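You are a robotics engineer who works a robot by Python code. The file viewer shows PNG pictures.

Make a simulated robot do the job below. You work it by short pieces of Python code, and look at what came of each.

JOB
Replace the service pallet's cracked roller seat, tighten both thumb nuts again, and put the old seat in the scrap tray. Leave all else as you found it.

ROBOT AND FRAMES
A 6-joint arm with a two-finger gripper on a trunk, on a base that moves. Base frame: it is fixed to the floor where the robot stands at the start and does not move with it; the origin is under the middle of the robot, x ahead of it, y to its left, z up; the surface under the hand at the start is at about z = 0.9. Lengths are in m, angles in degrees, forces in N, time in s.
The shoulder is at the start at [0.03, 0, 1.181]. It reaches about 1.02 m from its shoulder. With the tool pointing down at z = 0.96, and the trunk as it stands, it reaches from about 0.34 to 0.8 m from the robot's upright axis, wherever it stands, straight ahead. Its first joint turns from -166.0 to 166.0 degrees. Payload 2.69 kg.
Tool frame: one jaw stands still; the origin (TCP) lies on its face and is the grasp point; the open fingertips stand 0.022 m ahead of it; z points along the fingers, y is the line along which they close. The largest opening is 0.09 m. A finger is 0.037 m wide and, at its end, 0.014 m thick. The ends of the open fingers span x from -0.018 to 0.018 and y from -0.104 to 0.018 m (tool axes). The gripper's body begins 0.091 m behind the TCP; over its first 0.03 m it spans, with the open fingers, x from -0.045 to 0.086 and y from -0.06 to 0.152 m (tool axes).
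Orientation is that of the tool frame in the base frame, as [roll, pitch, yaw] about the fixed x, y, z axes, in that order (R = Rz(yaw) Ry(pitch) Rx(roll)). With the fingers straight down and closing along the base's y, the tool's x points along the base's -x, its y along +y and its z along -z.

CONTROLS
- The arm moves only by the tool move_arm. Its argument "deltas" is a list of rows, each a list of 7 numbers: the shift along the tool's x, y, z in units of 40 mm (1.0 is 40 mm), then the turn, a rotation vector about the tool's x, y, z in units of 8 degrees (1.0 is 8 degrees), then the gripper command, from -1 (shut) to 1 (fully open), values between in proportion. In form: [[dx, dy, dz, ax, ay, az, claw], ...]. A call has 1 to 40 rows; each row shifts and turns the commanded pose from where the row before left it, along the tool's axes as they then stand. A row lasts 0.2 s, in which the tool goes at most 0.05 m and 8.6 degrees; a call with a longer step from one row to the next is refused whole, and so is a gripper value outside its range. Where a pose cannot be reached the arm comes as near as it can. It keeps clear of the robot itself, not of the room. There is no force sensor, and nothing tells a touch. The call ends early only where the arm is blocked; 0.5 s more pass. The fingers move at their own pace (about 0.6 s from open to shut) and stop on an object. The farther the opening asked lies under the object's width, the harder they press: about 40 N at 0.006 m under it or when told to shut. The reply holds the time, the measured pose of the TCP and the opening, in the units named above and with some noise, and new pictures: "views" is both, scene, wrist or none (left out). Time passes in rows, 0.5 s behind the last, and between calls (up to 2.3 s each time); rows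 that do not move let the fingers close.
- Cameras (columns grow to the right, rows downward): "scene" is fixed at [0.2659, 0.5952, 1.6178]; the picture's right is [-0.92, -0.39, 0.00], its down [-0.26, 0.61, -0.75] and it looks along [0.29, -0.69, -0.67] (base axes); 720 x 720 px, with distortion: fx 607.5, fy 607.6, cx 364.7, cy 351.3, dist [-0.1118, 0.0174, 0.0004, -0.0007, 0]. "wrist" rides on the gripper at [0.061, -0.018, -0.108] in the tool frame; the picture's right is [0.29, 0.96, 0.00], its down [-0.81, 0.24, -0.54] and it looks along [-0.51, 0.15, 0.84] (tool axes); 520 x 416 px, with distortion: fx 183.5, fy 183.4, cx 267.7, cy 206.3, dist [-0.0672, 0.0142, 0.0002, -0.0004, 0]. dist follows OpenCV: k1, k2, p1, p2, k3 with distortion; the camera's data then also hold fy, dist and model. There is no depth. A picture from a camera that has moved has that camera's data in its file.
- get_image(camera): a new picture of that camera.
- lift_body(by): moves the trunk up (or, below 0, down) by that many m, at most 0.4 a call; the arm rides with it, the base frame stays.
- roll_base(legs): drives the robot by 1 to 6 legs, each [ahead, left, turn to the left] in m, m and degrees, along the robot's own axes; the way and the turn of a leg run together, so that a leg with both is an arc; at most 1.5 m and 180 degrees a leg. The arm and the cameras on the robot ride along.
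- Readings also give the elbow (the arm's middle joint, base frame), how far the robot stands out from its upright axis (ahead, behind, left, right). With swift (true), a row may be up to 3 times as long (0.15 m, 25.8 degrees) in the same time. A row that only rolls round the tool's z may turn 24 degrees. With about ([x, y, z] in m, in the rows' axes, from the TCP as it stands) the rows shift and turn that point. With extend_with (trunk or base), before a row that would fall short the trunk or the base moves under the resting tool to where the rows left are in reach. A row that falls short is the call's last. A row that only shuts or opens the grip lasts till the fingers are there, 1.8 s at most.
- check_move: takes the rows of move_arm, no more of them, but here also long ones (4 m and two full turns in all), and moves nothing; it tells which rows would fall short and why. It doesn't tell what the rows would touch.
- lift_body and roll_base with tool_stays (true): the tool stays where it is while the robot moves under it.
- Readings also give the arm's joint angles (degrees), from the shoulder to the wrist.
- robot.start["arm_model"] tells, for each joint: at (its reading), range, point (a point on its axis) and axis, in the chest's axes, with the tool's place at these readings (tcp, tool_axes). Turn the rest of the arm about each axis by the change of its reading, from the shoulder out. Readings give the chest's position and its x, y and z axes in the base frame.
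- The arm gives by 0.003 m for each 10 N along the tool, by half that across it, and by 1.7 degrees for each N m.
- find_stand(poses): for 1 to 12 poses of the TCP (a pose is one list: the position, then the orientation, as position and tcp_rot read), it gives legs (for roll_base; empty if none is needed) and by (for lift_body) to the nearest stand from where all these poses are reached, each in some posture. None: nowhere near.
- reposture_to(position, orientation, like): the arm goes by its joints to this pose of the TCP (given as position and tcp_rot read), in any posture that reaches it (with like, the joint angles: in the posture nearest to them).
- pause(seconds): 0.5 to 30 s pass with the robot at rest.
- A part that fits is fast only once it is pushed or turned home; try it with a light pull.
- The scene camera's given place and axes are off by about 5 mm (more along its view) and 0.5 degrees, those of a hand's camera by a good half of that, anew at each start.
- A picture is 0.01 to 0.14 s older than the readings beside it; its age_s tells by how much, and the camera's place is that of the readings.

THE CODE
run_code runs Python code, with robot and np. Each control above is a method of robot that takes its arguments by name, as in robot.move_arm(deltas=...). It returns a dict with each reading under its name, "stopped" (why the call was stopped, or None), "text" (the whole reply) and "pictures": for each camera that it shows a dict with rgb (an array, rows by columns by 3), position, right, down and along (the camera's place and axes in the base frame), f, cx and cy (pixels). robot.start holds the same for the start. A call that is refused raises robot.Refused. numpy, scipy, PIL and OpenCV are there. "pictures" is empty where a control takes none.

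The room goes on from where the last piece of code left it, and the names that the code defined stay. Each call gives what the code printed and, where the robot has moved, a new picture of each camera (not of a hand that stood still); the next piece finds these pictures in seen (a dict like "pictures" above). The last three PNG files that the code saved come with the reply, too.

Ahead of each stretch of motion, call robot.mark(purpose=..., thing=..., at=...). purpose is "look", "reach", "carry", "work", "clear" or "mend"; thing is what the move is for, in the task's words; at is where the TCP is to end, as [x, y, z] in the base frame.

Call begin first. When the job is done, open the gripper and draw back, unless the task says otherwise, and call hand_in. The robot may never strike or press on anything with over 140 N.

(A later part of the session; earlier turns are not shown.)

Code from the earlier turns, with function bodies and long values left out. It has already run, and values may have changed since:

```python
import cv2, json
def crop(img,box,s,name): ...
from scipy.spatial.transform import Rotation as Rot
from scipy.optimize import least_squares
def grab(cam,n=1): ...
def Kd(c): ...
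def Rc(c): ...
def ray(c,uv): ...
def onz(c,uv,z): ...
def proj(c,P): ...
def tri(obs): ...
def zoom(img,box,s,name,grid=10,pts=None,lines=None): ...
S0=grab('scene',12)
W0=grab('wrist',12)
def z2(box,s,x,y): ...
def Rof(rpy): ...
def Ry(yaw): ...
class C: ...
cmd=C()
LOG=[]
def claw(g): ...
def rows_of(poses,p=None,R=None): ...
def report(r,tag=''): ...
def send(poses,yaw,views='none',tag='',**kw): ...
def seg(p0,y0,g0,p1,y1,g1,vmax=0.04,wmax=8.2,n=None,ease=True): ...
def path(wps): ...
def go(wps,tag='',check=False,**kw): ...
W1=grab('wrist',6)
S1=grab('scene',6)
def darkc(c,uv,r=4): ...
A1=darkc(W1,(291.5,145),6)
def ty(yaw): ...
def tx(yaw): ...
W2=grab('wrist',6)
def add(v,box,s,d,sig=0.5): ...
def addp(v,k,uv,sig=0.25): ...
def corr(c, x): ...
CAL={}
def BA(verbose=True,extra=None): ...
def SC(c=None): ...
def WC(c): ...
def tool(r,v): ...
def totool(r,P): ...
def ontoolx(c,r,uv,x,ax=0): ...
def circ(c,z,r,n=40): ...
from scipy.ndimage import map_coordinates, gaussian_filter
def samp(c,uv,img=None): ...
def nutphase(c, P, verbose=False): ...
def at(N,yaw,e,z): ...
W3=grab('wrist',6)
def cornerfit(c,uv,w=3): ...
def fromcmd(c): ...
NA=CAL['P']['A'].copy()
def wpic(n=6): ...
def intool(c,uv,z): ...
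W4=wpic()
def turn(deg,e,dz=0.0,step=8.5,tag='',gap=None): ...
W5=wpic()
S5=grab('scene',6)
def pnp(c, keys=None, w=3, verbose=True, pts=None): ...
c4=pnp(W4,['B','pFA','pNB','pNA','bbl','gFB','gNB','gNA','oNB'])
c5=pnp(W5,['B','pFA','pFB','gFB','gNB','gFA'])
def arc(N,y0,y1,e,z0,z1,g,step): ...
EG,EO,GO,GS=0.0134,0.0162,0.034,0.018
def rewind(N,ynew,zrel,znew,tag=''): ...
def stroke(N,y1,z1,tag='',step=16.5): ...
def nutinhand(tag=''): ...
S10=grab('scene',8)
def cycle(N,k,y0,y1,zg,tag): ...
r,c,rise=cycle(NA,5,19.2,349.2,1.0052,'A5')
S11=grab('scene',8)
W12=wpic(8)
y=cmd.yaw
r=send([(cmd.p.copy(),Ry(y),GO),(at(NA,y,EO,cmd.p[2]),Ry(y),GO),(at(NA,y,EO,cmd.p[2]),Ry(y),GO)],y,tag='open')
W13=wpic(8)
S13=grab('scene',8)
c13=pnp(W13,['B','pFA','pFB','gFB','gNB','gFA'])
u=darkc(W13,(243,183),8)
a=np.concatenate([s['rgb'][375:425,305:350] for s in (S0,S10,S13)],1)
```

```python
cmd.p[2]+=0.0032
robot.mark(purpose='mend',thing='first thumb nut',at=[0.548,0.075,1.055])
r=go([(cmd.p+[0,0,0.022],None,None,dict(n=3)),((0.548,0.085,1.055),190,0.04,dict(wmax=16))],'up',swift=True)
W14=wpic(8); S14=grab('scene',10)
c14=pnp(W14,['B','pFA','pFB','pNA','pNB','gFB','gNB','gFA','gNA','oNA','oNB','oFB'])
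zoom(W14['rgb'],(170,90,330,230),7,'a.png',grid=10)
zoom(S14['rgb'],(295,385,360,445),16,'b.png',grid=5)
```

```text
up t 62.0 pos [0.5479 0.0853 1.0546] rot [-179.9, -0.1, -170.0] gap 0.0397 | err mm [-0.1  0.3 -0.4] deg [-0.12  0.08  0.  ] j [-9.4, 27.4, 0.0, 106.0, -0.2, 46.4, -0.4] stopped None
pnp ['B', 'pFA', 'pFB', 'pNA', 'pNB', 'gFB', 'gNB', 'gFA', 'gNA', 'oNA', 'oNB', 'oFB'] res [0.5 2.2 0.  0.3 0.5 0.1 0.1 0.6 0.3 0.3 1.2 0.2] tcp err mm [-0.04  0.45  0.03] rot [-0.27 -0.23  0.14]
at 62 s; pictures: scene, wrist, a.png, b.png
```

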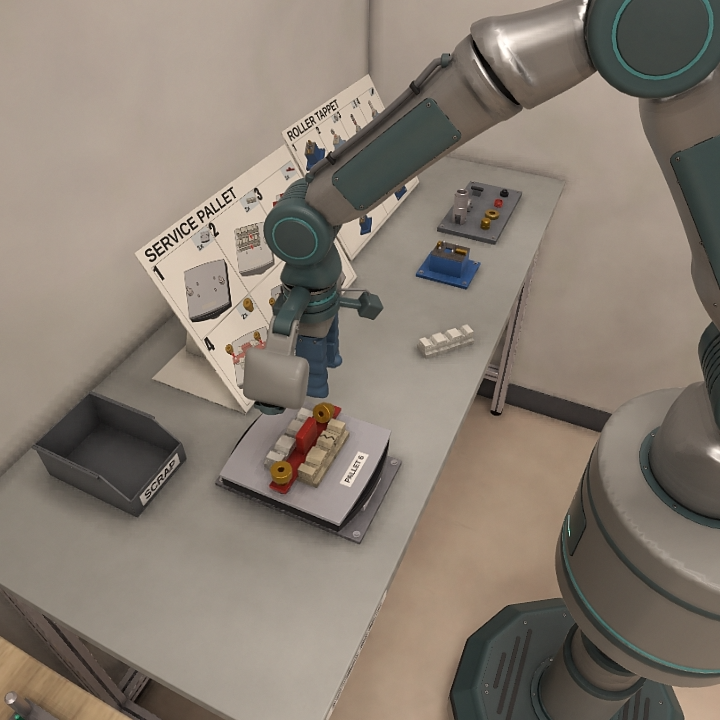

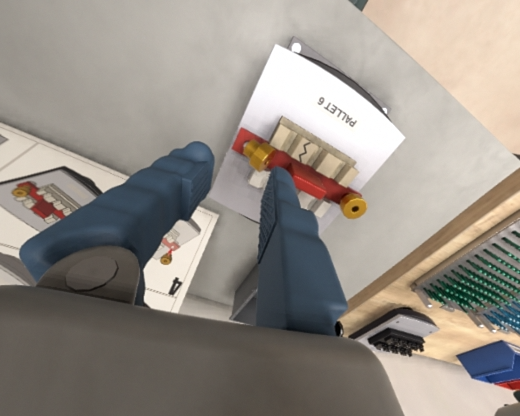

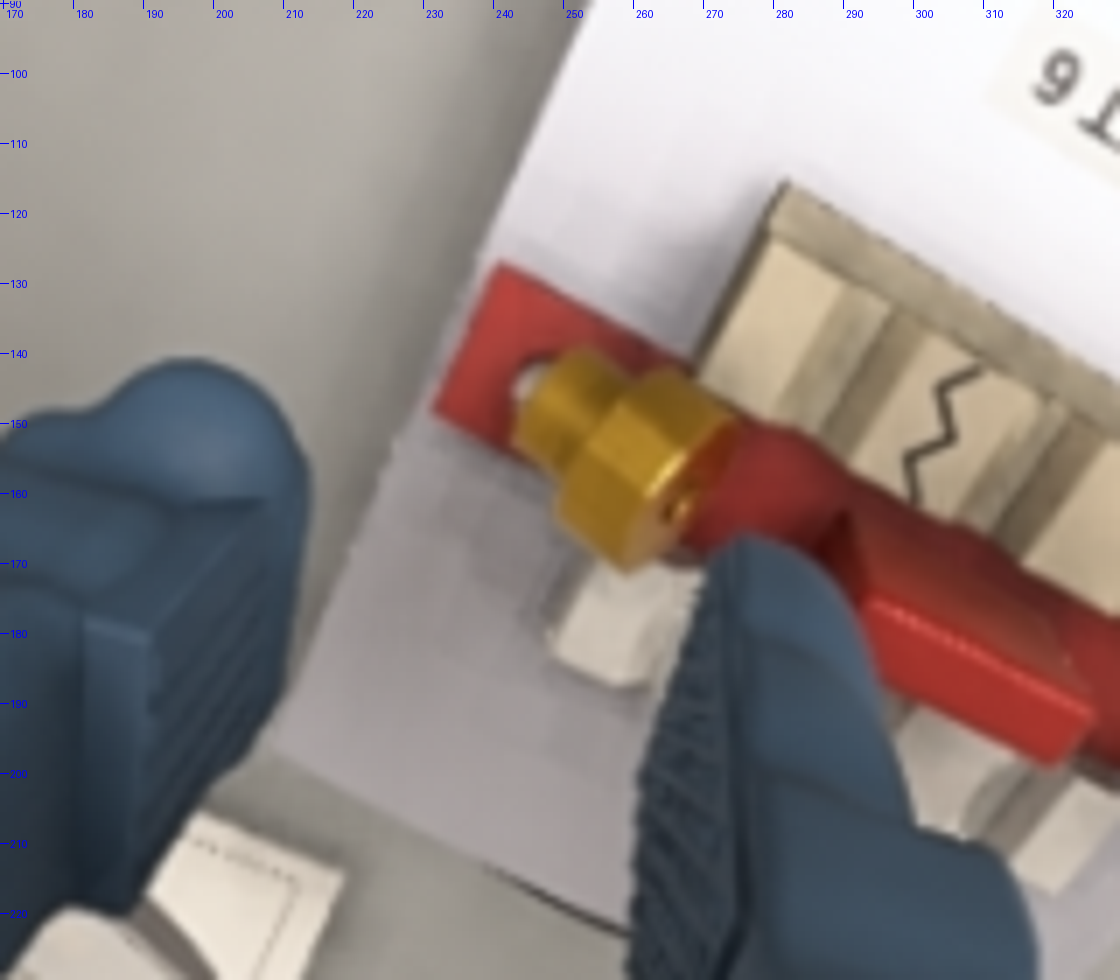

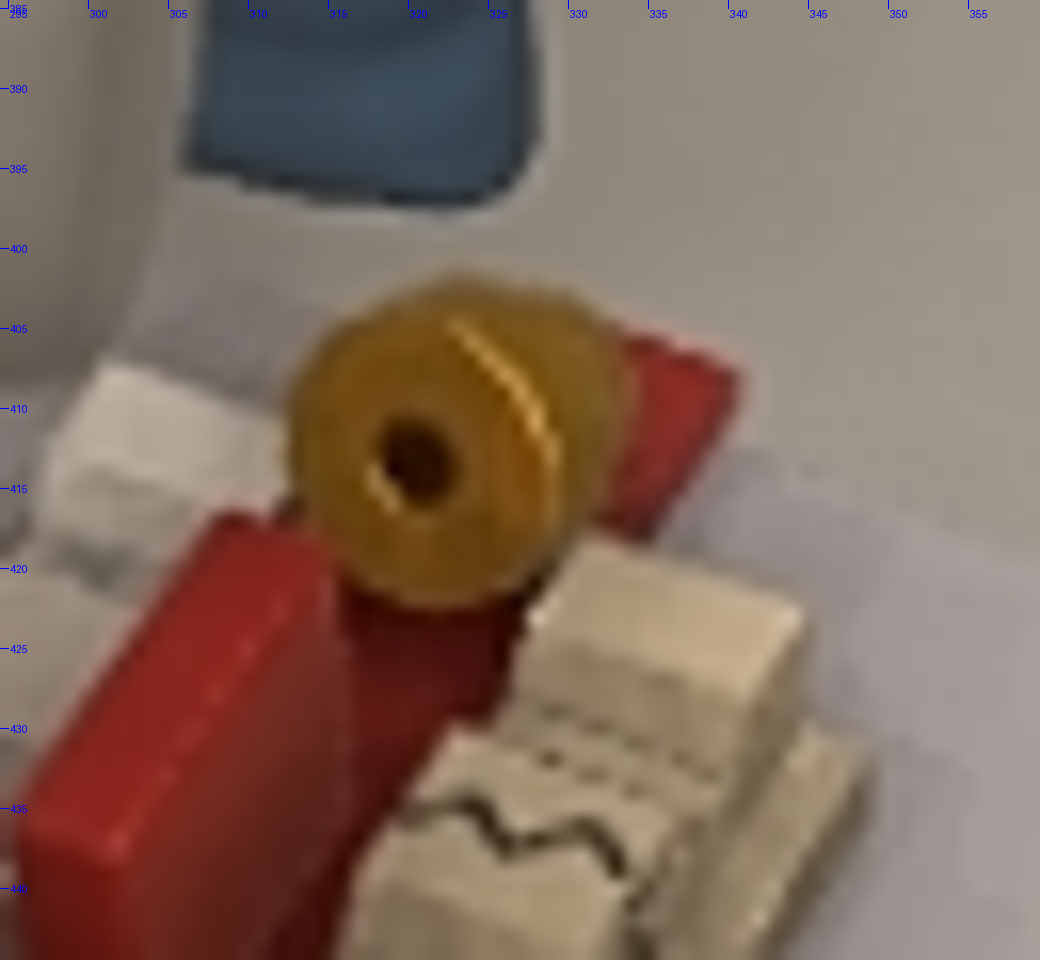

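```python
hs=darkc(S14,(320.5,413.3),4); hw=z2((170,90),7,676,510)
H,e=tri([(SC(),hs),(c14,hw)]); print(H,e)
def basis(a):
    a=a/np.linalg.norm(a); u=np.cross(a,[1,0,0.]) if abs(a[0])<0.9 else np.cross(a,[0,1.,0]); u/=np.linalg.norm(u); return a,u,np.cross(a,u)
def ring(H,a,d,r,n=48):
    a,u,v=basis(np.array(a,float)); t=np.linspace(0,2*np.pi,n); return H-a*d+r*(np.outer(np.cos(t),u)+np.outer(np.sin(t),v))
NUT=dict(L=0.024,rn=0.009)
def nutrings(H,a,L=None,rn=None):
    L=L or NUT['L']; rn=rn or NUT['rn']
    return [ring(H,a,0,0.0137),ring(H,a,0.012,0.0137),ring(H,a,0.012,rn),ring(H,a,L,rn)]
# silhouette fit
def sil(c,H,a,L,rn,box,s=6):
    x0,y0,x1,y1=box; m=np.zeros(((y1-y0)*s,(x1-x0)*s),np.uint8); R=nutrings(H,a,L,rn)
    for pr in (R[:2],R[2:]):
        uv=(proj(c,np.vstack(pr))-[x0,y0]+0.5)*s-0.5
        cv2.fillConvexPoly(m,cv2.convexHull(np.round(uv*16).astype(np.int32)),255,cv2.LINE_AA,4)
    return cv2.resize(m.astype(np.float32)/255,(x1-x0,y1-y0),interpolation=cv2.INTER_AREA)
def gold(c,box):
    x0,y0,x1,y1=box; f=c['f32'][y0:y1,x0:x1]; R,G,B=f[...,0],f[...,1],f[...,2]
    return np.clip(((G-B)/(R+10)-0.16)/0.17,0,1)
bxs=(308,397,338,427); bxw=(236,132,280,178)
def fitnut(items,x0):
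    def un(x): return x[:3]/1e3,np.array([np.sin(np.radians(x[3]))*np.cos(np.radians(x[4])),np.cos(np.radians(x[3]))*np.cos(np.radians(x[4])),np.sin(np.radians(x[4]))]),x[5]/1e3,x[6]/1e3
    def f(x):
        H_,a,L,rn=un(x); out=[]
        for c,g,box,hole in items:
            out.append(gaussian_filter(sil(c,H_,a,L,rn,box)-g,0.8).ravel())
            if hole is not None: out.append((proj(c,H_)[0]-hole)*1.0)
        return np.concatenate(out)
    def jac(x):
        st=[.2,.2,.2,1,1,.3,.2]; return np.stack([(f(x+np.eye(7)[i]*st[i])-f(x-np.eye(7)[i]*st[i]))/(2*st[i]) for i in range(7)],1)
    s=least_squares(f,x0,jac=jac,loss='soft_l1',f_scale=0.3); return s.x,un(s.x),s.cost
def fillg(g):
    from scipy.ndimage import binary_fill_holes,binary_erosion
    return np.maximum(g,binary_erosion(binary_fill_holes(g>0.5)))
items=[(SC(),fillg(gold(S14,bxs)),bxs,hs),(c14,fillg(gold(W14,bxw)),bxw,np.array(hw))]
x,(Hn,an,L,rn),cost=fitnut(items,np.r_[H*1e3,0,15,24,9]); print(x,cost)
zoom(W14['rgb'],(225,120,295,190),12,'a.png',grid=10,lines=[proj(c14,q) for q in nutrings(Hn,an,L,rn)])
zoom(S14['rgb'],(300,390,350,435),18,'b.png',grid=5,lines=[proj(SC(),q) for q in nutrings(Hn,an,L,rn)])
zoom(W13['rgb'],(200,140,280,210),12,'c.png',grid=10,lines=[proj(c13,q) for q in nutrings(Hn,an,L,rn)])
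```

```text
[0.545  0.084  0.9848] [array([-0.82, -0.35]), array([ 0.4 , -1.23])]
[544.54    83.7629 982.1338   5.5459  17.4077  23.2228   8.2684] 5.430977113574645
at 62 s; pictures: a.png, b.png, c.png
```

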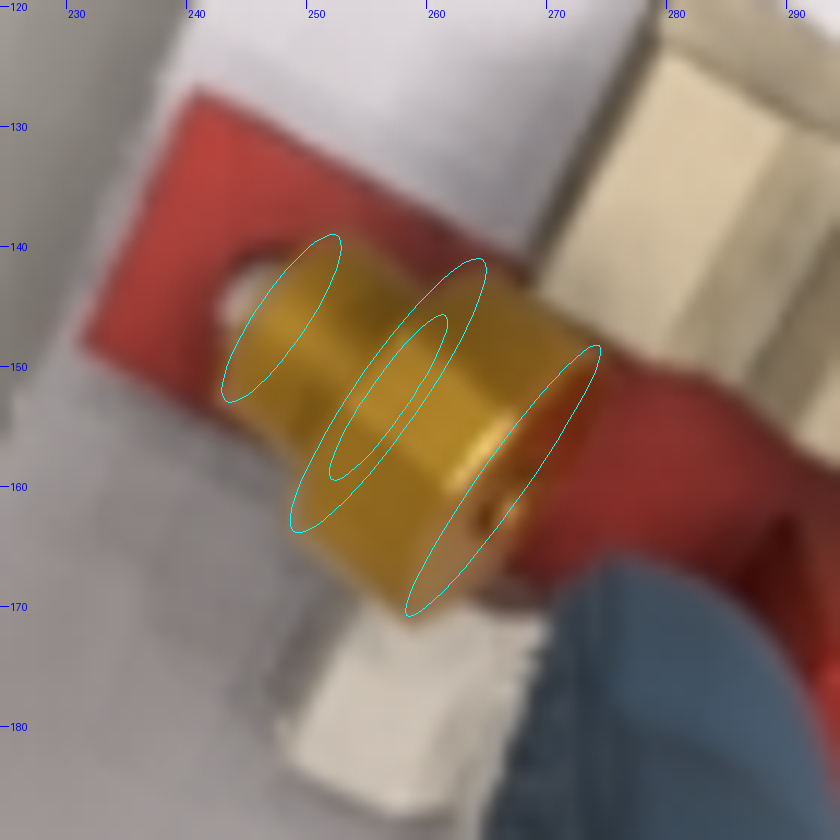

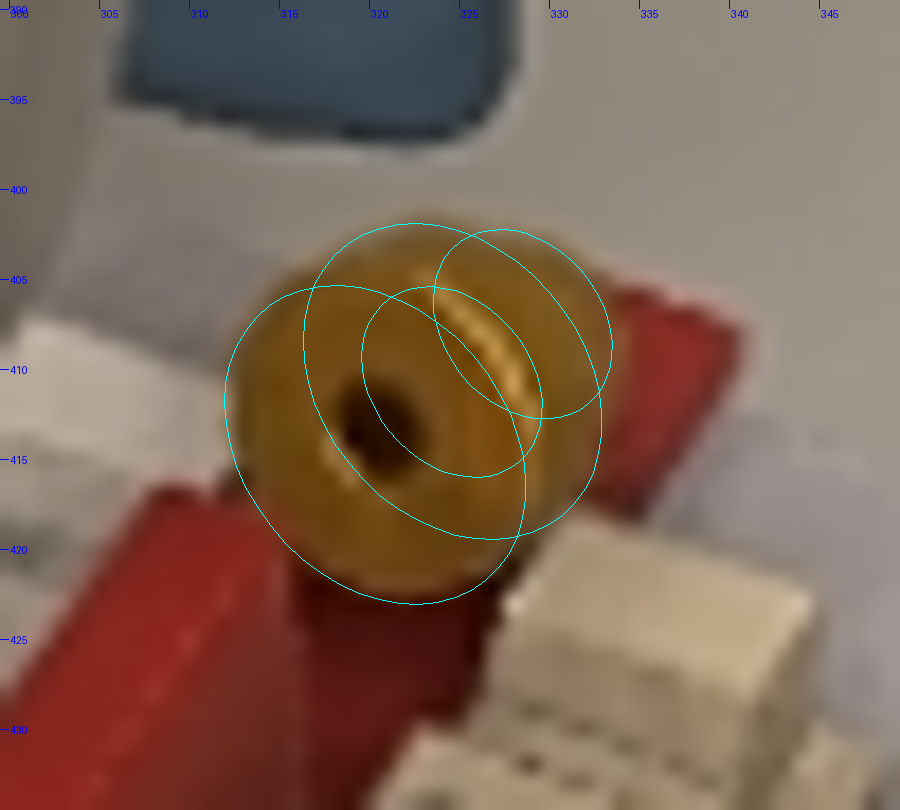

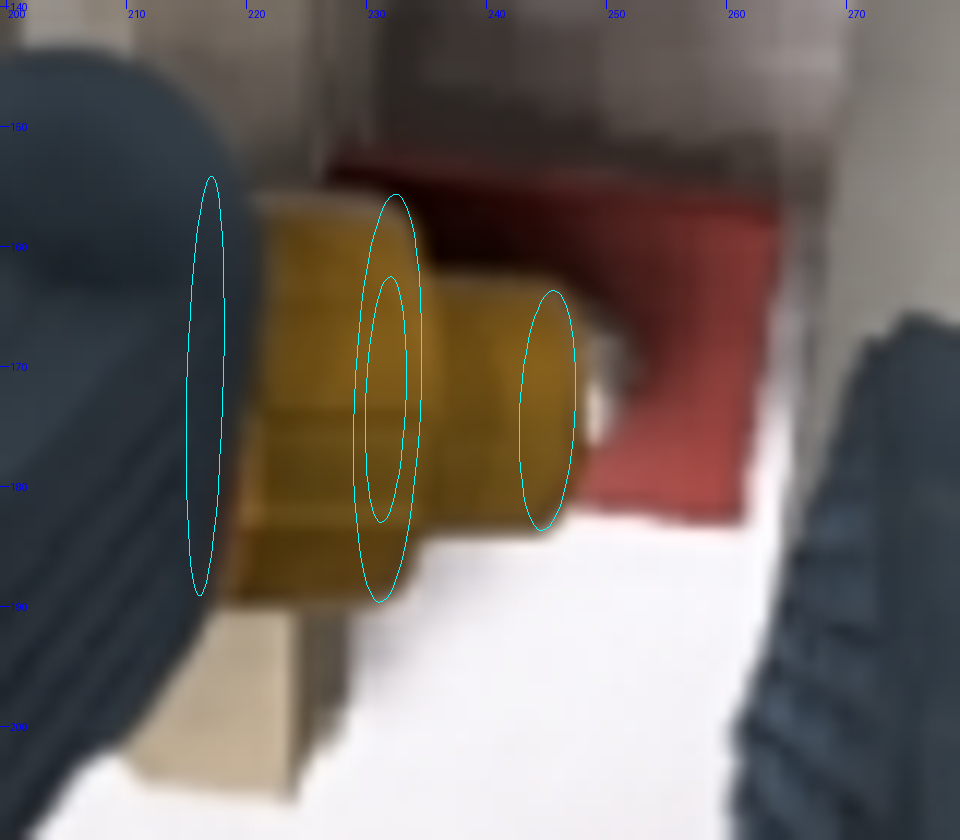

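```python
def toolcam():
    c=dict(W4); p,R=c['cmd']; c['position']=R.T@(c['position']-p); c['right'],c['down'],c['along']=(R.T@Rc(c)).T; return c
TC=toolcam()
def knob(c,u0,r0,a0,a1):
    g=c['f32'][...,0]-0.6*c['f32'][...,2]; pts=[]
    for it in range(2):
        pts=[]
        for a in np.radians(np.linspace(a0,a1,25)):
            rr=np.arange(r0-5,r0+5,0.1); uv=np.array(u0)+np.outer(rr,[np.cos(a),-np.sin(a)])
            v=map_coordinates(g,[uv[:,1],uv[:,0]],order=3); pts.append(uv[np.argmax(np.gradient(v))])
        pts=np.array(pts); Vv=ray(TC,pts)
        f=lambda x:(np.arccos(Vv@ray(TC,x[:2])[0])-x[2]/183)*183
        s=least_squares(f,[*u0,r0],loss='soft_l1',f_scale=0.3); u0=s.x[:2]
    return s.x,pts,np.abs(s.fun).mean()
out=[]
for nm,c,u0,r0 in [('90',W0,(106,143),19),('60',W1,(167,150),17),('40',W2,(198,156),15.5),('40b',W14,(198,156),15.5),('34',W3,(207,159),15.5),('26',W4,(217,162),15),('18',W12,(228,166),15)]:
    x,pts,e=knob(c,u0,r0,0,125); d=ray(TC,x[:2])[0]; out.append((nm,x,d))
    print(nm,x,round(e,2),'centre if x=.0095',TC['position']+d*(0.0095-TC['position'][0])/d[0],'r',round(1e3*np.sin(x[2]/183)*(0.0095-TC['position'][0])/d[0],1))
d=ray(TC,(92,268))[0]
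for xx in (0.011,0.014): print('pivot',TC['position']+d*(xx-TC['position'][0])/d[0])
# triangulate knob with the scene camera (gap 60 and 26)
for c,s,us,x in [(W1,S1,(392.7,340.6),out[1][1]),(W5,S5,(326.0,412.3),out[5][1])]:
    cw=WC(fromcmd(c)) if c is W1 else c5; p,R=cw['cmd']; P,e=tri([(SC(),us),(cw,x[:2])]); print(R.T@(P-p),e)
zoom(S5['rgb'],(300,385,355,430),18,'a.png',grid=5)
```

```text
90 [105.5706 142.759   13.2223] 0.14 centre if x=.0095 [ 0.0095 -0.1032  0.0012] r 10.7
60 [166.5031 150.1148  13.5574] 0.15 centre if x=.0095 [ 0.0095 -0.0725  0.0147] r 10.7
40 [193.9711 167.5206  18.9299] 2.36 centre if x=.0095 [ 0.0095 -0.0484 -0.0007] r 12.7
40b [197.4504 156.5131  13.6578] 0.19 centre if x=.0095 [ 0.0095 -0.0525  0.0181] r 10.5
34 [206.5342 160.6998  15.0065] 0.37 centre if x=.0095 [ 0.0095 -0.0452  0.0151] r 11.2
26 [216.6042 162.0045  13.5917] 0.31 centre if x=.0095 [ 0.0095 -0.0387  0.0177] r 10.2
18 [227.7294 166.7569  14.581 ] 0.37 centre if x=.0095 [ 0.0095 -0.0301  0.0147] r 10.6
pivot [ 0.011  -0.0491 -0.0784]
pivot [ 0.014  -0.0471 -0.0802]
[ 0.012  -0.0701  0.0081] [array([-0.33,  0.24]), array([-0.94,  0.05])]
[ 0.0004 -0.0337  0.0244] [array([-6.03,  1.66]), array([6.79, 9.98])]
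at 62 s; pictures: a.png
```

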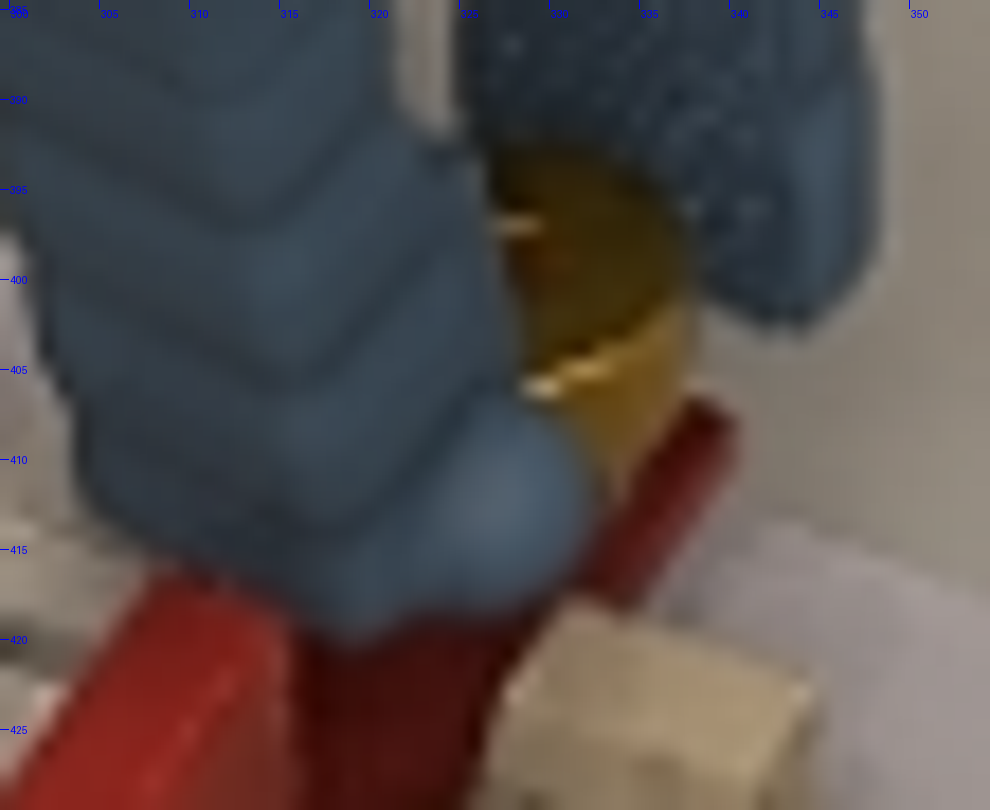

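```python
Hc=np.array([0.5445,0.0815,0])
robot.mark(purpose='mend',thing='first thumb nut, lying on the bar',at=at(Hc,86,0.0137,0.998).tolist())
r=go([(at(Hc,86,0.0172,1.03),86,0.036,dict(wmax=16))],'over',swift=True)
W15=wpic(8); S15=grab('scene',8)
c15=pnp(W15,['pFA','pNA','gFA','gNA','oNA','oFA','screw'])
u=proj(c15,Hn)[0].astype(int); bx=(u[0]-26,u[1]-20,u[0]+26,u[1]+36)
zoom(W15['rgb'],(180,110,320,240),8,'a.png',grid=10,lines=[proj(c15,q) for q in nutrings(Hn,an,0.024,0.009)])
zoom(S15['rgb'],(280,340,380,440),10,'b.png',grid=10)
```

```text
over t 64.0 pos [0.5613 0.0791 1.0278] rot [-180.0, 0.2, 85.8] gap 0.037 | err mm [-0.4 -1.2 -2.2] deg [-0.2   0.01 -0.2 ] j [-8.6, 31.1, 0.0, 104.4, -0.3, 44.4, 103.0] stopped None
pnp ['pFA', 'pNA', 'gFA', 'gNA', 'oNA', 'oFA', 'screw'] res [0.2 0.3 0.3 2.3 0.2 1.5 1.1] tcp err mm [-0.13 -0.2   0.02] rot [ 0.01 -0.21 -0.07]
at 64 s; pictures: scene, wrist, a.png, b.png
```

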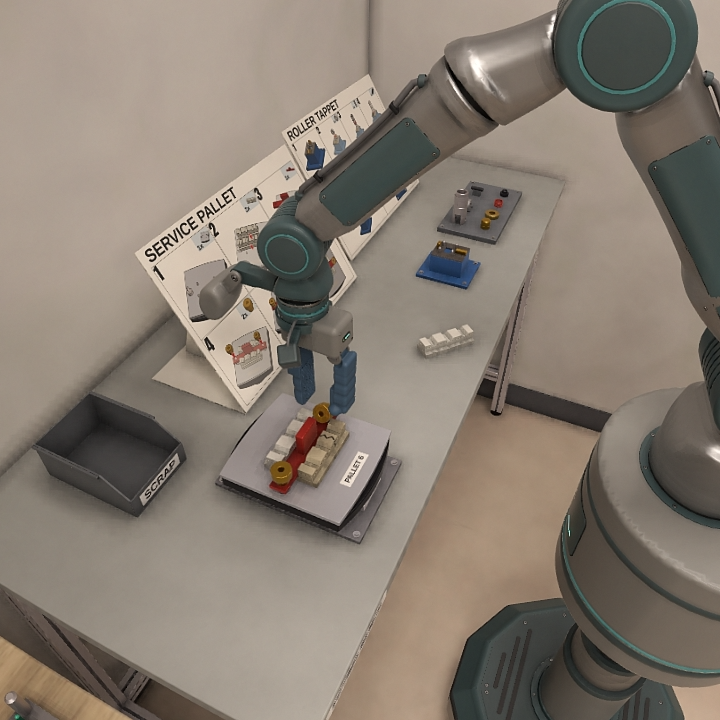

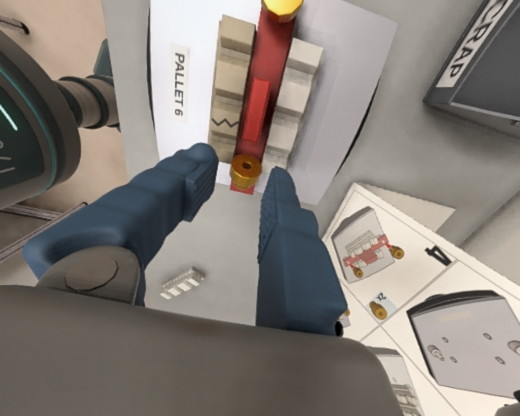

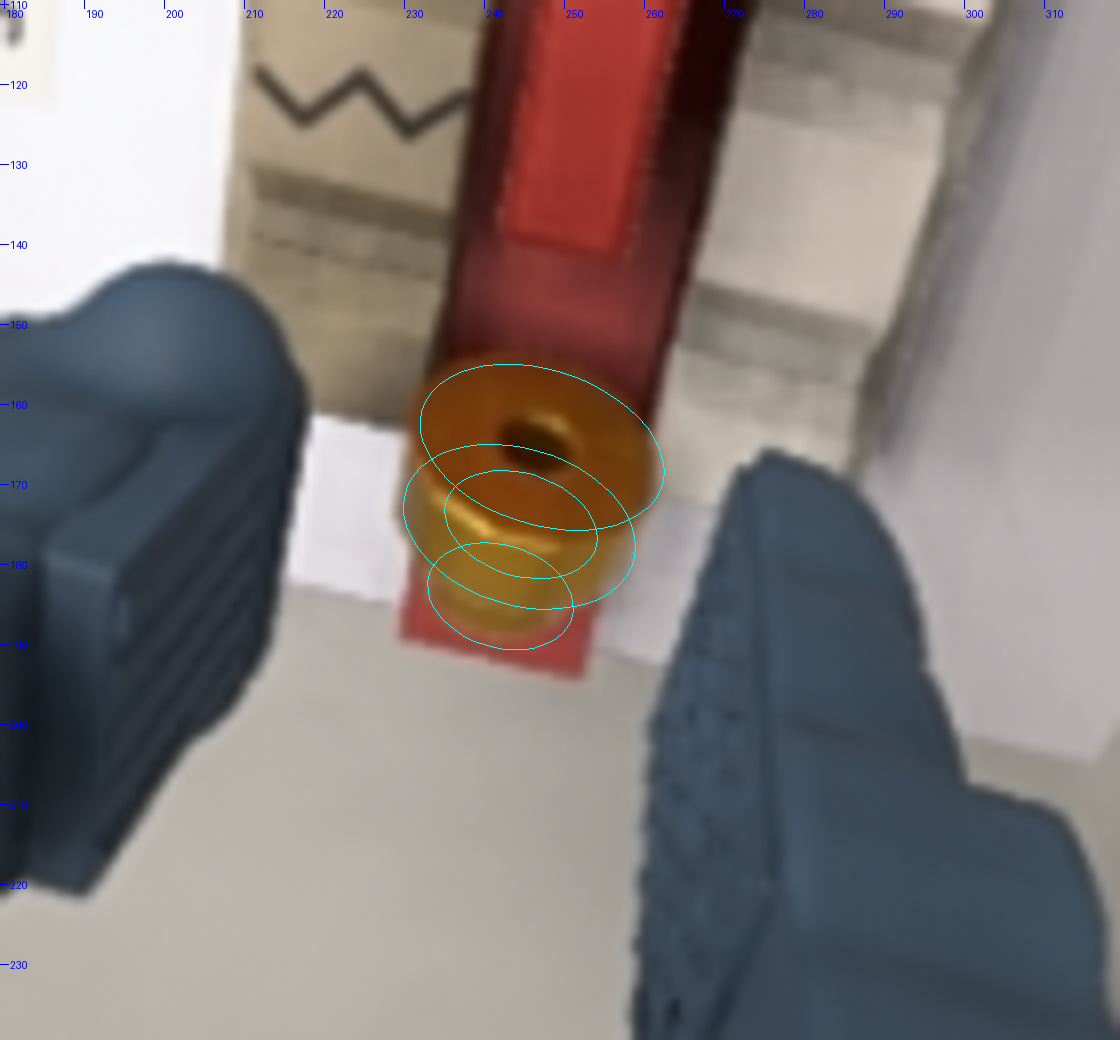

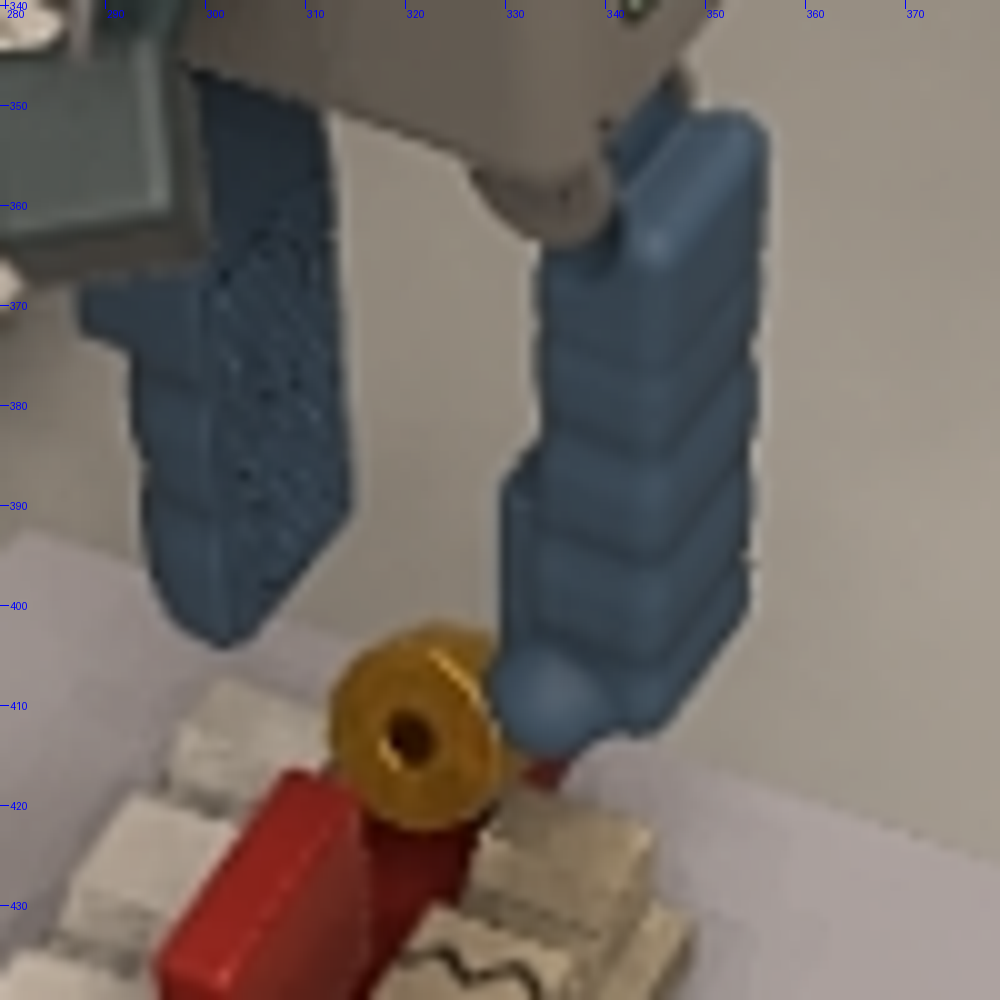

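```python
h15=darkc(W15,(246.5,165.3),5.5)
print(tri([(SC(),hs),(c15,h15)]), tri([(SC(),hs),(c15,h15),(c14,hw)]))
bx=(224,149,267,194); bx13=(223,150,254,195)
def gold2(c,box):
    x0,y0,x1,y1=box; f=c['f32'][y0:y1,x0:x1]; R,G,B=f[...,0],f[...,1],f[...,2]
    return np.clip(((G-B)/(G+8)-0.35)/0.25,0,1)
items=[(SC(),fillg(gold2(S14,bxs)),bxs,hs),(c14,fillg(gold2(W14,bxw)),bxw,None),(c15,fillg(gold2(W15,bx)),bx,h15),(c13,gold2(W13,bx13),bx13,None)]
x,(Hn,an,L,rn),cost=fitnut(items,np.r_[544,83,983,4,18,24,9]); print(x,cost)
zoom(W15['rgb'],(215,140,275,200),12,'a.png',grid=10,lines=[proj(c15,q) for q in nutrings(Hn,an,L,rn)])
zoom(S14['rgb'],(300,390,350,435),16,'b.png',grid=5,lines=[proj(SC(),q) for q in nutrings(Hn,an,L,rn)])
```

```text
(array([0.5435, 0.0842, 0.9849]), [array([ 0.08, -0.05]), array([ 0.12, -0.1 ])]) (array([0.5443, 0.0843, 0.9856]), [array([-0.47, -0.49]), array([0.94, 0.23]), array([ 0.93, -1.47])])
[544.1775  84.0914 980.6666   5.6199  15.4891  23.1948   7.4072] 41.65141559166942
at 64 s; pictures: a.png, b.png
```

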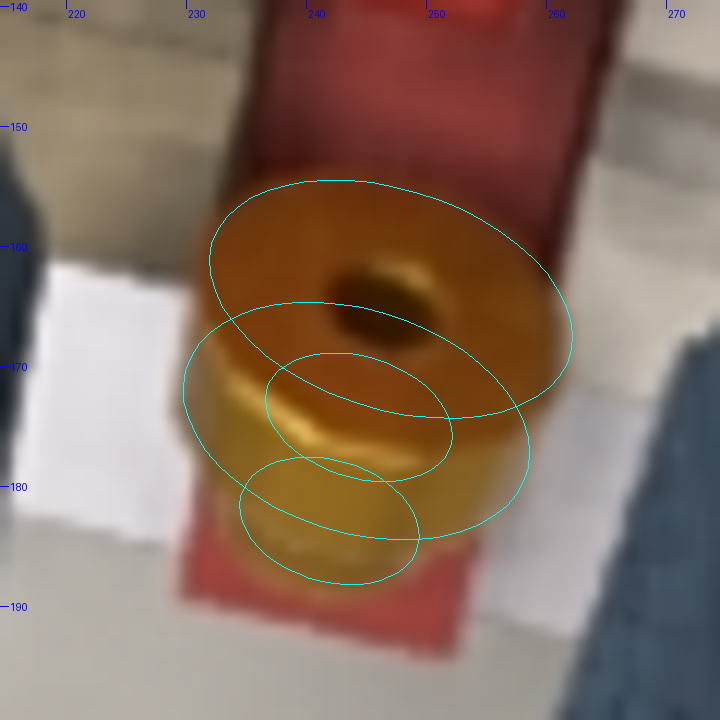

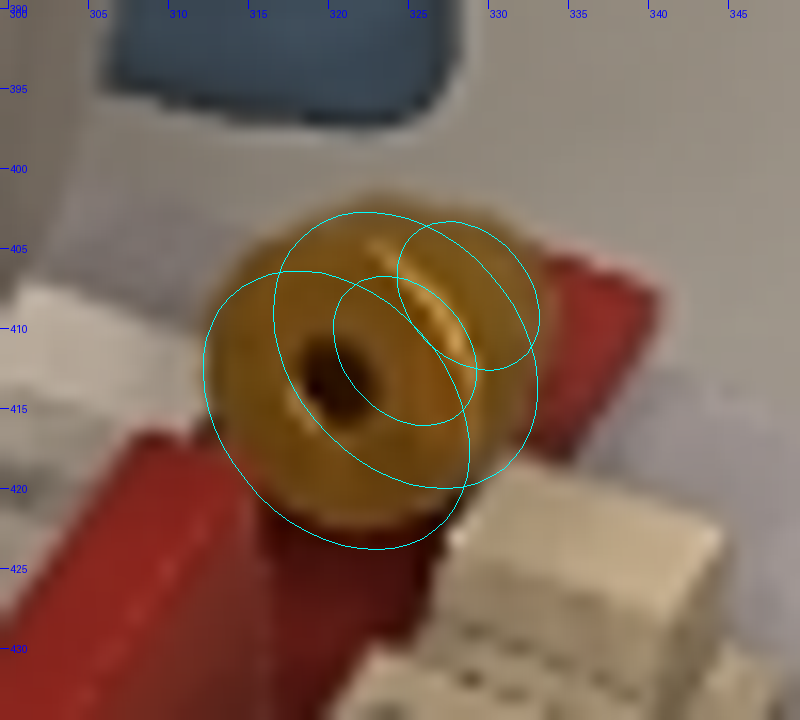

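```python
Hn=np.array([0.5435,0.0842,0.9849]); an=np.array([0.06,np.cos(np.radians(21)),np.sin(np.radians(21))]); an/=np.linalg.norm(an)
Hc=np.array([0.5434,0.083,0])
r=go([(at(Hc,86,0.017,0.9975),86,0.036,dict(n=5))],'down')
W16=wpic(8); S16=grab('scene',8)
c16=pnp(W16,['pFA','pNA','gFB','gNB','oNB','oFB','screw','bbl'])
zoom(W16['rgb'],(180,110,320,240),8,'a.png',grid=10,lines=[proj(c16,q) for q in nutrings(Hn,an,0.024,0.009)])
zoom(S16['rgb'],(285,370,365,450),12,'b.png',grid=10)
```

```text
down t 65.2 pos [0.5611 0.0816 1.0009] rot [179.8, 0.2, 86.0] gap 0.037 | err mm [ 0.7 -0.2  3.4] deg [-0.21 -0.19  0.  ] j [-8.9, 33.6, 0.0, 105.5, -0.5, 40.6, 103.1] stopped None
pnp ['pFA', 'pNA', 'gFB', 'gNB', 'oFB', 'screw', 'bbl'] res [0.8 0.1 0.4 0.2 0.3 0.2 1.5] tcp err mm [-0.13 -0.16  0.81] rot [ 0.07 -0.28 -0.06]
at 65 s; pictures: scene, wrist, a.png, b.png
```

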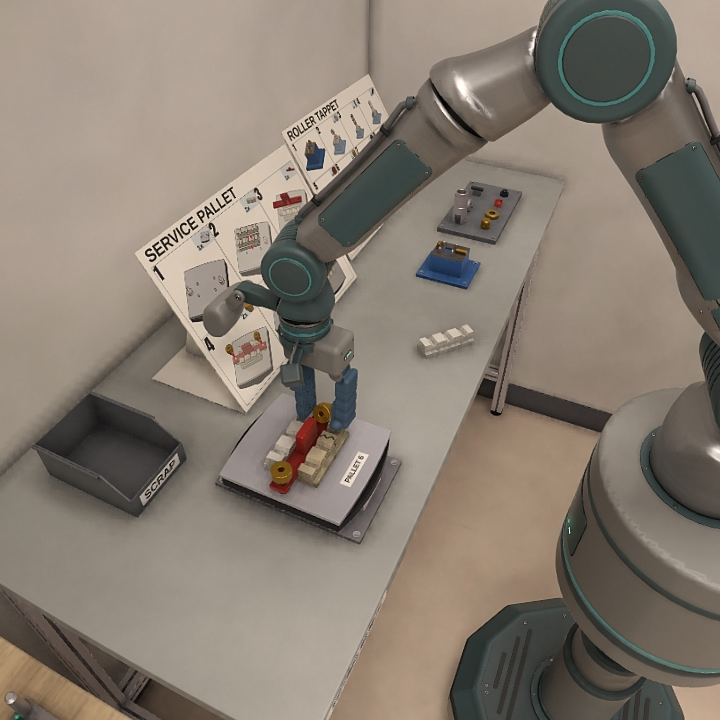

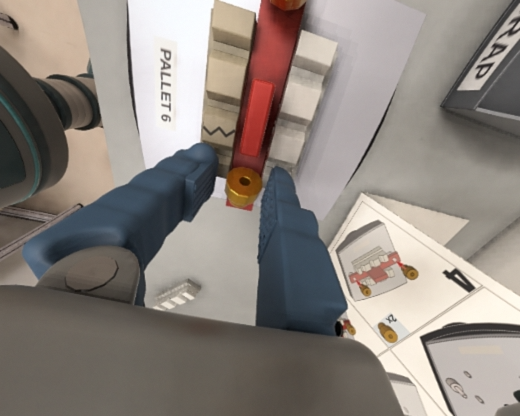

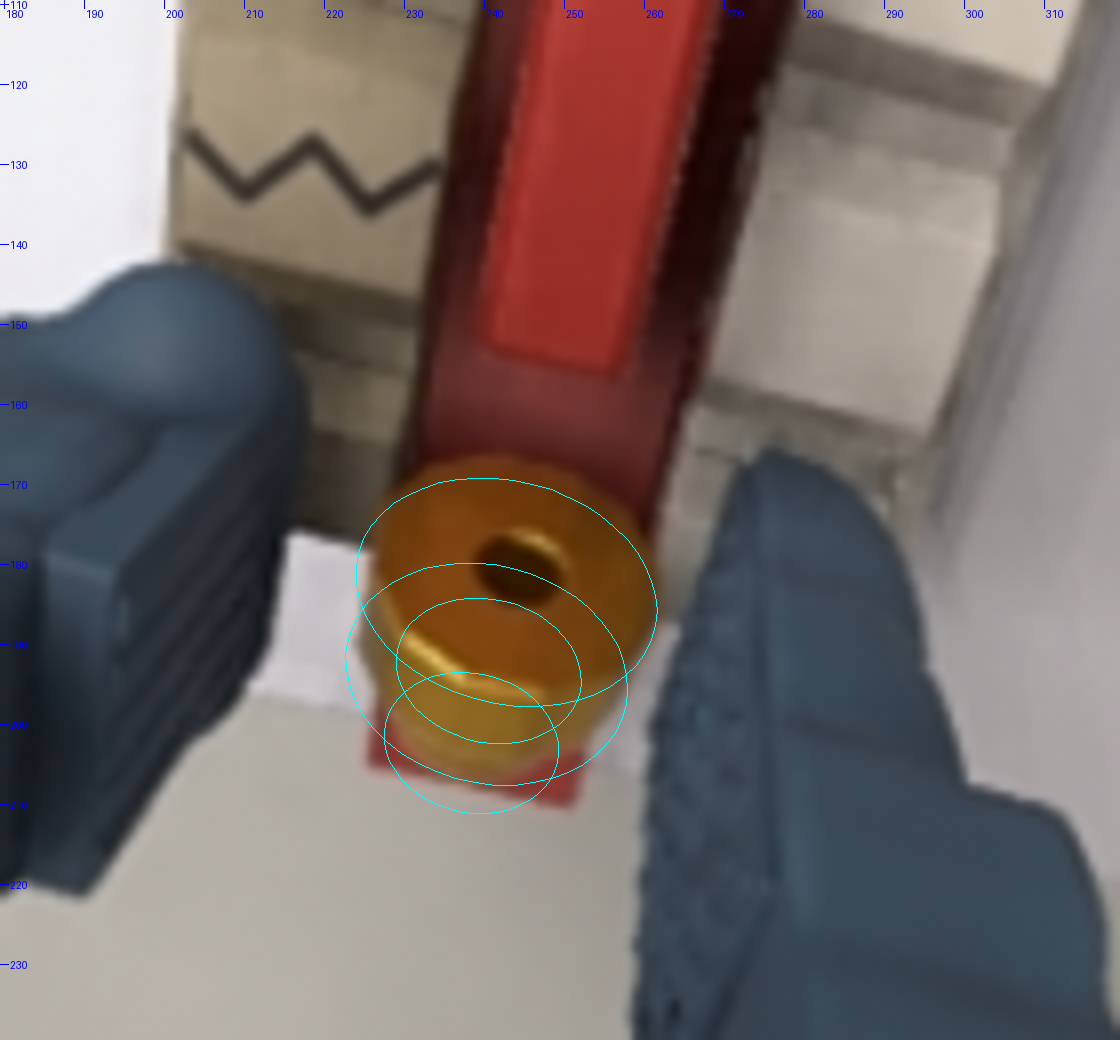

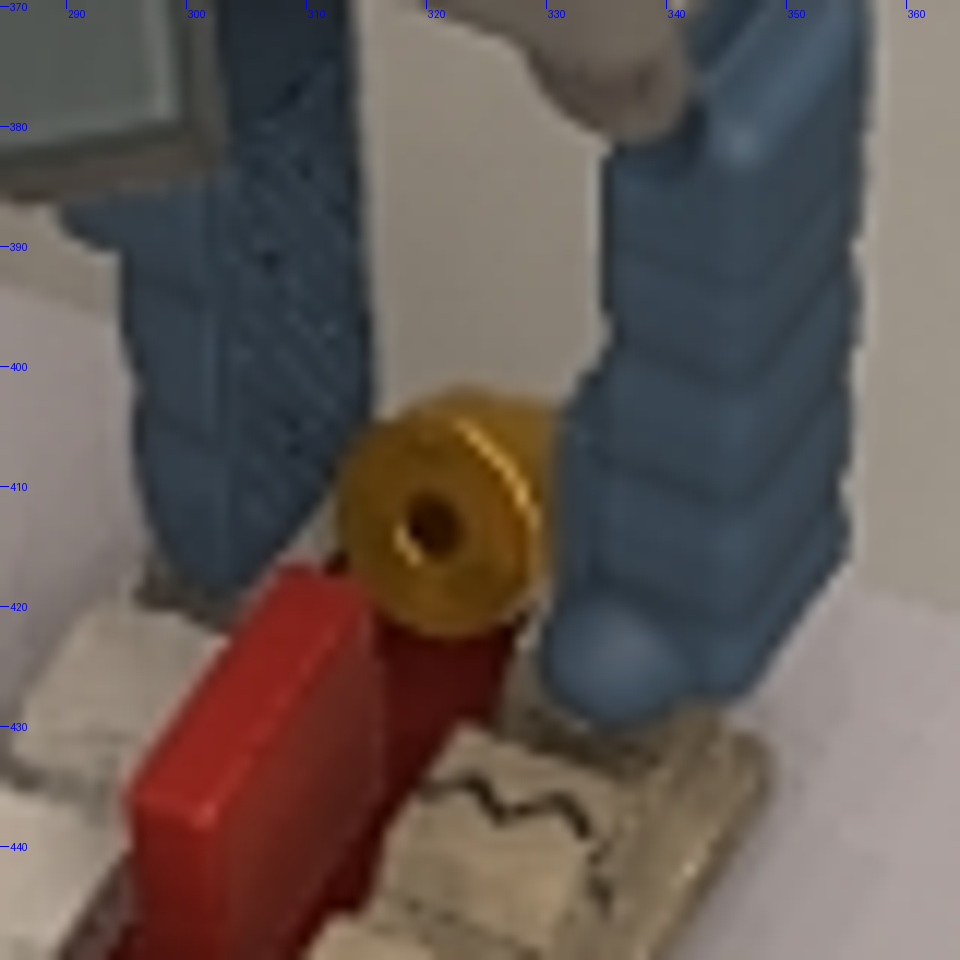

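```python
q1=at(Hc,86,0.017,1.0002); q=at(Hc,86,0.0140,1.0002)
r=send([(q1,Ry(86),0.036),(q,Ry(86),0.033),(q,Ry(86),0.029),(q,Ry(86),0.0255),(q,Ry(86),0.022),(q,Ry(86),0.022)],86,tag='grip lying')
W17=wpic(8); S17=grab('scene',8)
zoom(W17['rgb'],(180,110,320,240),8,'a.png',grid=10)
zoom(S17['rgb'],(285,370,365,450),12,'b.png',grid=10)
```

```text
grip lying t 67.0 pos [0.5574 0.0821 1.0005] rot [179.7, -0.2, 85.9] gap 0.0255 | err mm [0.  0.1 0.3] deg [ 0.18 -0.31 -0.1 ] j [-8.8, 33.1, 0.0, 106.2, 0.0, 40.2, 102.8] stopped None
at 67 s; pictures: scene, wrist, a.png, b.png
```

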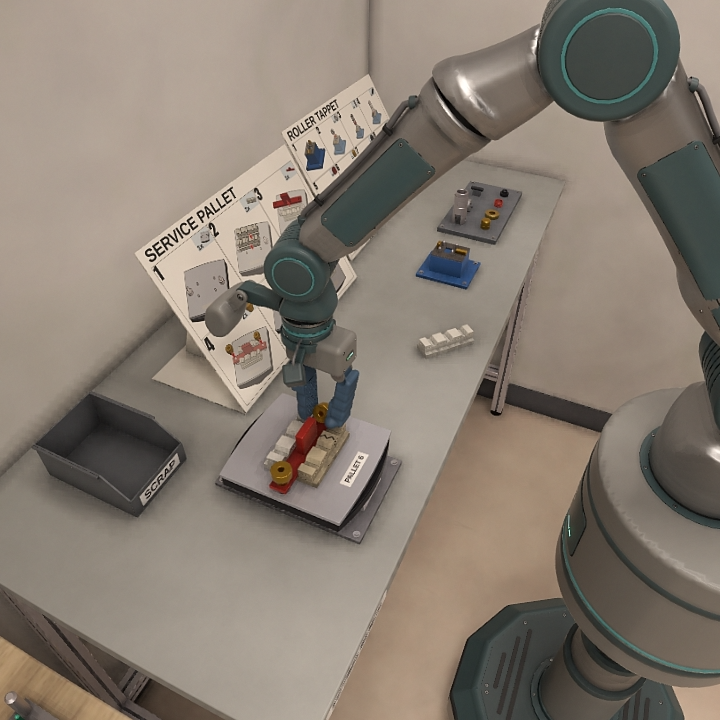

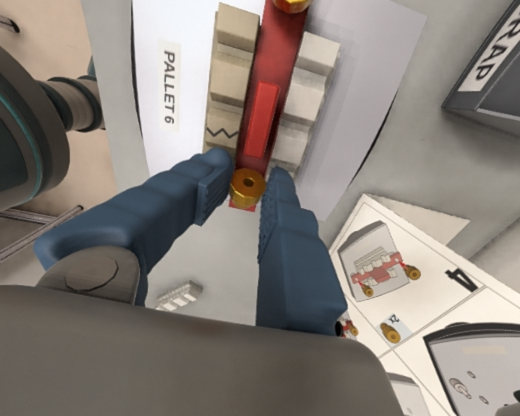

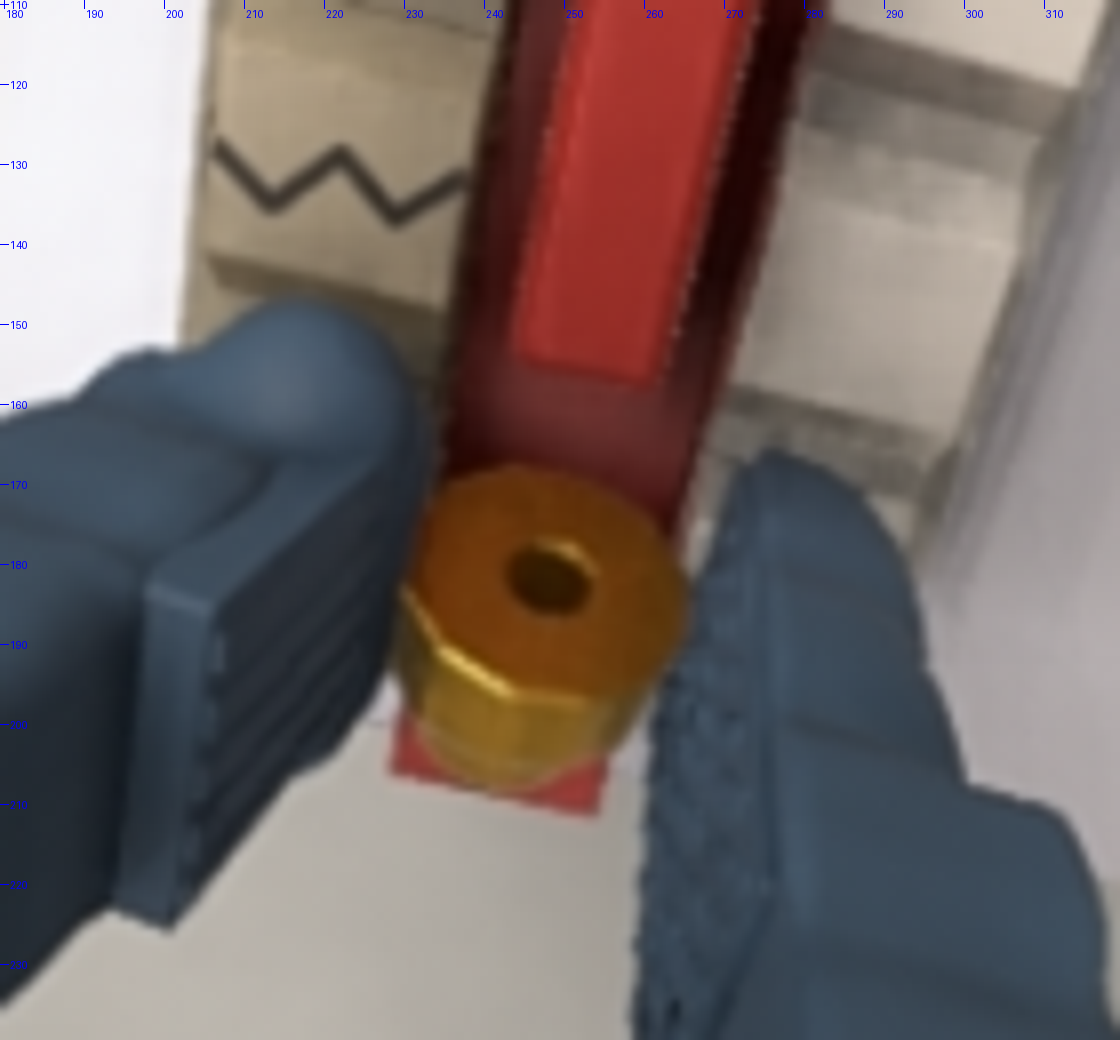

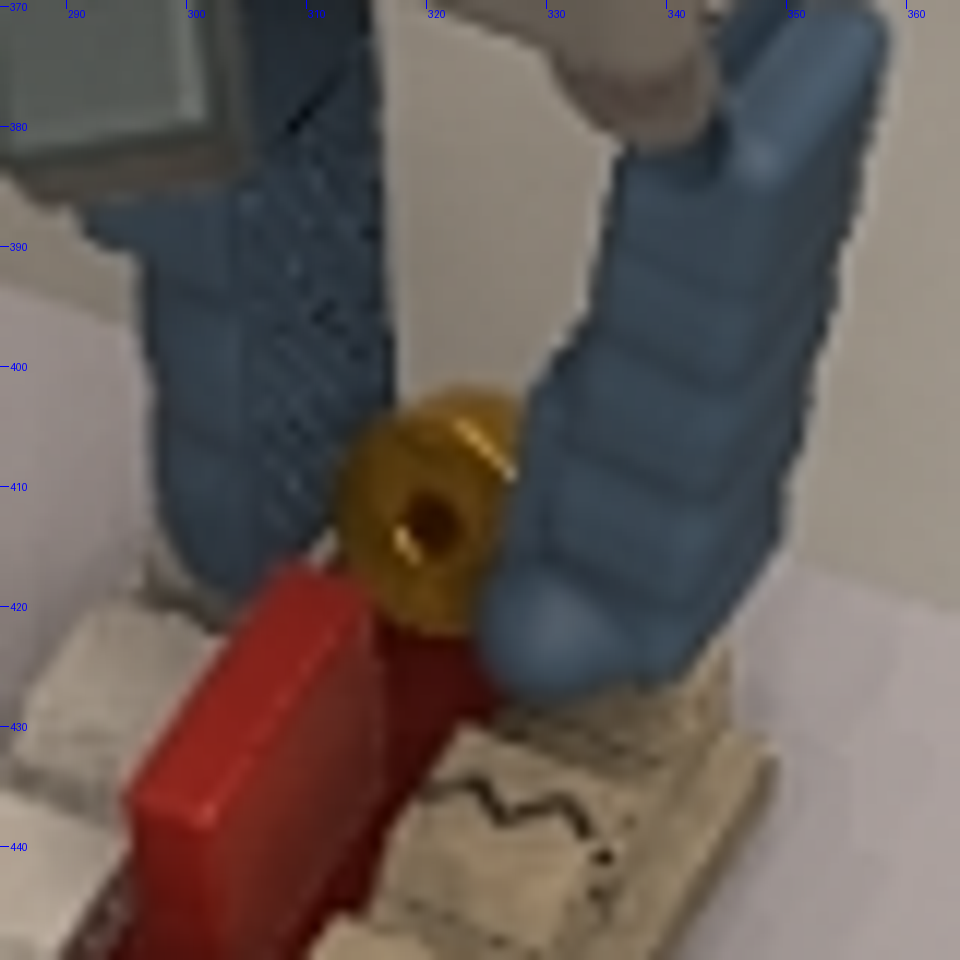

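```python
from scipy.spatial.transform import Slerp
def seg6(Pa,Ra,Pb,Rb,g0,g1,pt=np.zeros(3),vmax=0.035,wmax=7.5,n=None):
    # Pa,Pb: base positions of the tool point pt
    ang=np.degrees(Rot.from_matrix(Ra.T@Rb).magnitude()); m=max(np.linalg.norm(np.array(Pb)-Pa)/vmax,ang/wmax,1e-6)
    if n is None: n=int(np.ceil(m))+(1 if m>2 else 0)
    w=np.ones(n)
    if n>3: w[0]=w[-1]=0.5
    s=np.clip(np.cumsum(w)/w.sum(),0,1); sl=Slerp([0,1],Rot.from_matrix([Ra,Rb])); out=[]
    for t in s:
        R=sl(t).as_matrix(); out.append((np.array(Pa)+(np.array(Pb)-Pa)*t-R@pt,R,g0+(g1-g0)*t))
    return out
def Rup(a_tool,heading):
    # tool orientation that makes a_tool vertical, fingers heading as given
    a=np.array(a_tool)/np.linalg.norm(a_tool); f=np.array([0,0,1.])-a*a[2]; f/=np.linalg.norm(f)
    h=np.array([np.cos(np.radians(heading)),np.sin(np.radians(heading)),0]); ez=np.array([0,0,1.])
    return np.stack([ez,h,np.cross(ez,h)],1)@np.stack([a,f,np.cross(a,f)],0)
a_t=np.array([np.cos(np.radians(21)),0,-np.sin(np.radians(21))]); H_t=np.array([0.001,-0.0137,0.0156])
RU=Rup(a_t,90); print(RU)
PA=np.array([0.474,0.066,0.9495])
H0=cmd.p+cmd.R@H_t
ps=seg6(H0,cmd.R,H0+[0,0.002,0.025],cmd.R,0.022,0.022,H_t,n=4)
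ps2=seg6(H0+[0,0.002,0.025],cmd.R,PA+[0,0,0.024+0.035],RU,0.022,0.022,H_t)
ps3=seg6(PA+[0,0,0.059],RU,PA+[0,0,0.024],RU,0.022,0.022,H_t)
print(robot.check_move(deltas=rows_of(ps+ps2+ps3))['text'])
robot.mark(purpose='mend',thing='first thumb nut',at=ps3[-1][0].tolist())
r=send(ps,86,tag='lift')
W18=wpic(8); S18=grab('scene',8)
print(darkc(W17,(248,182),6),darkc(W18,(248,182),6))
zoom(W18['rgb'],(180,110,320,240),8,'a.png',grid=10)
zoom(S18['rgb'],(285,360,365,440),12,'b.png',grid=10)
```

```text
[[ 0.      1.      0.    ]
 [ 0.3584 -0.      0.9336]
 [ 0.9336  0.     -0.3584]]
every row is in reach
lift t 68.2 pos [0.5562 0.0843 1.0233] rot [179.9, -0.1, 86.0] gap 0.0255 | err mm [-1.2  0.3 -1.9] deg [ 0.09 -0.11 -0.  ] j [-9.0, 31.0, 0.0, 105.6, 0.0, 43.1, 103.1] stopped None
[247.8529 182.3169] [247.858  182.3347]
at 68 s; pictures: scene, wrist, a.png, b.png
```

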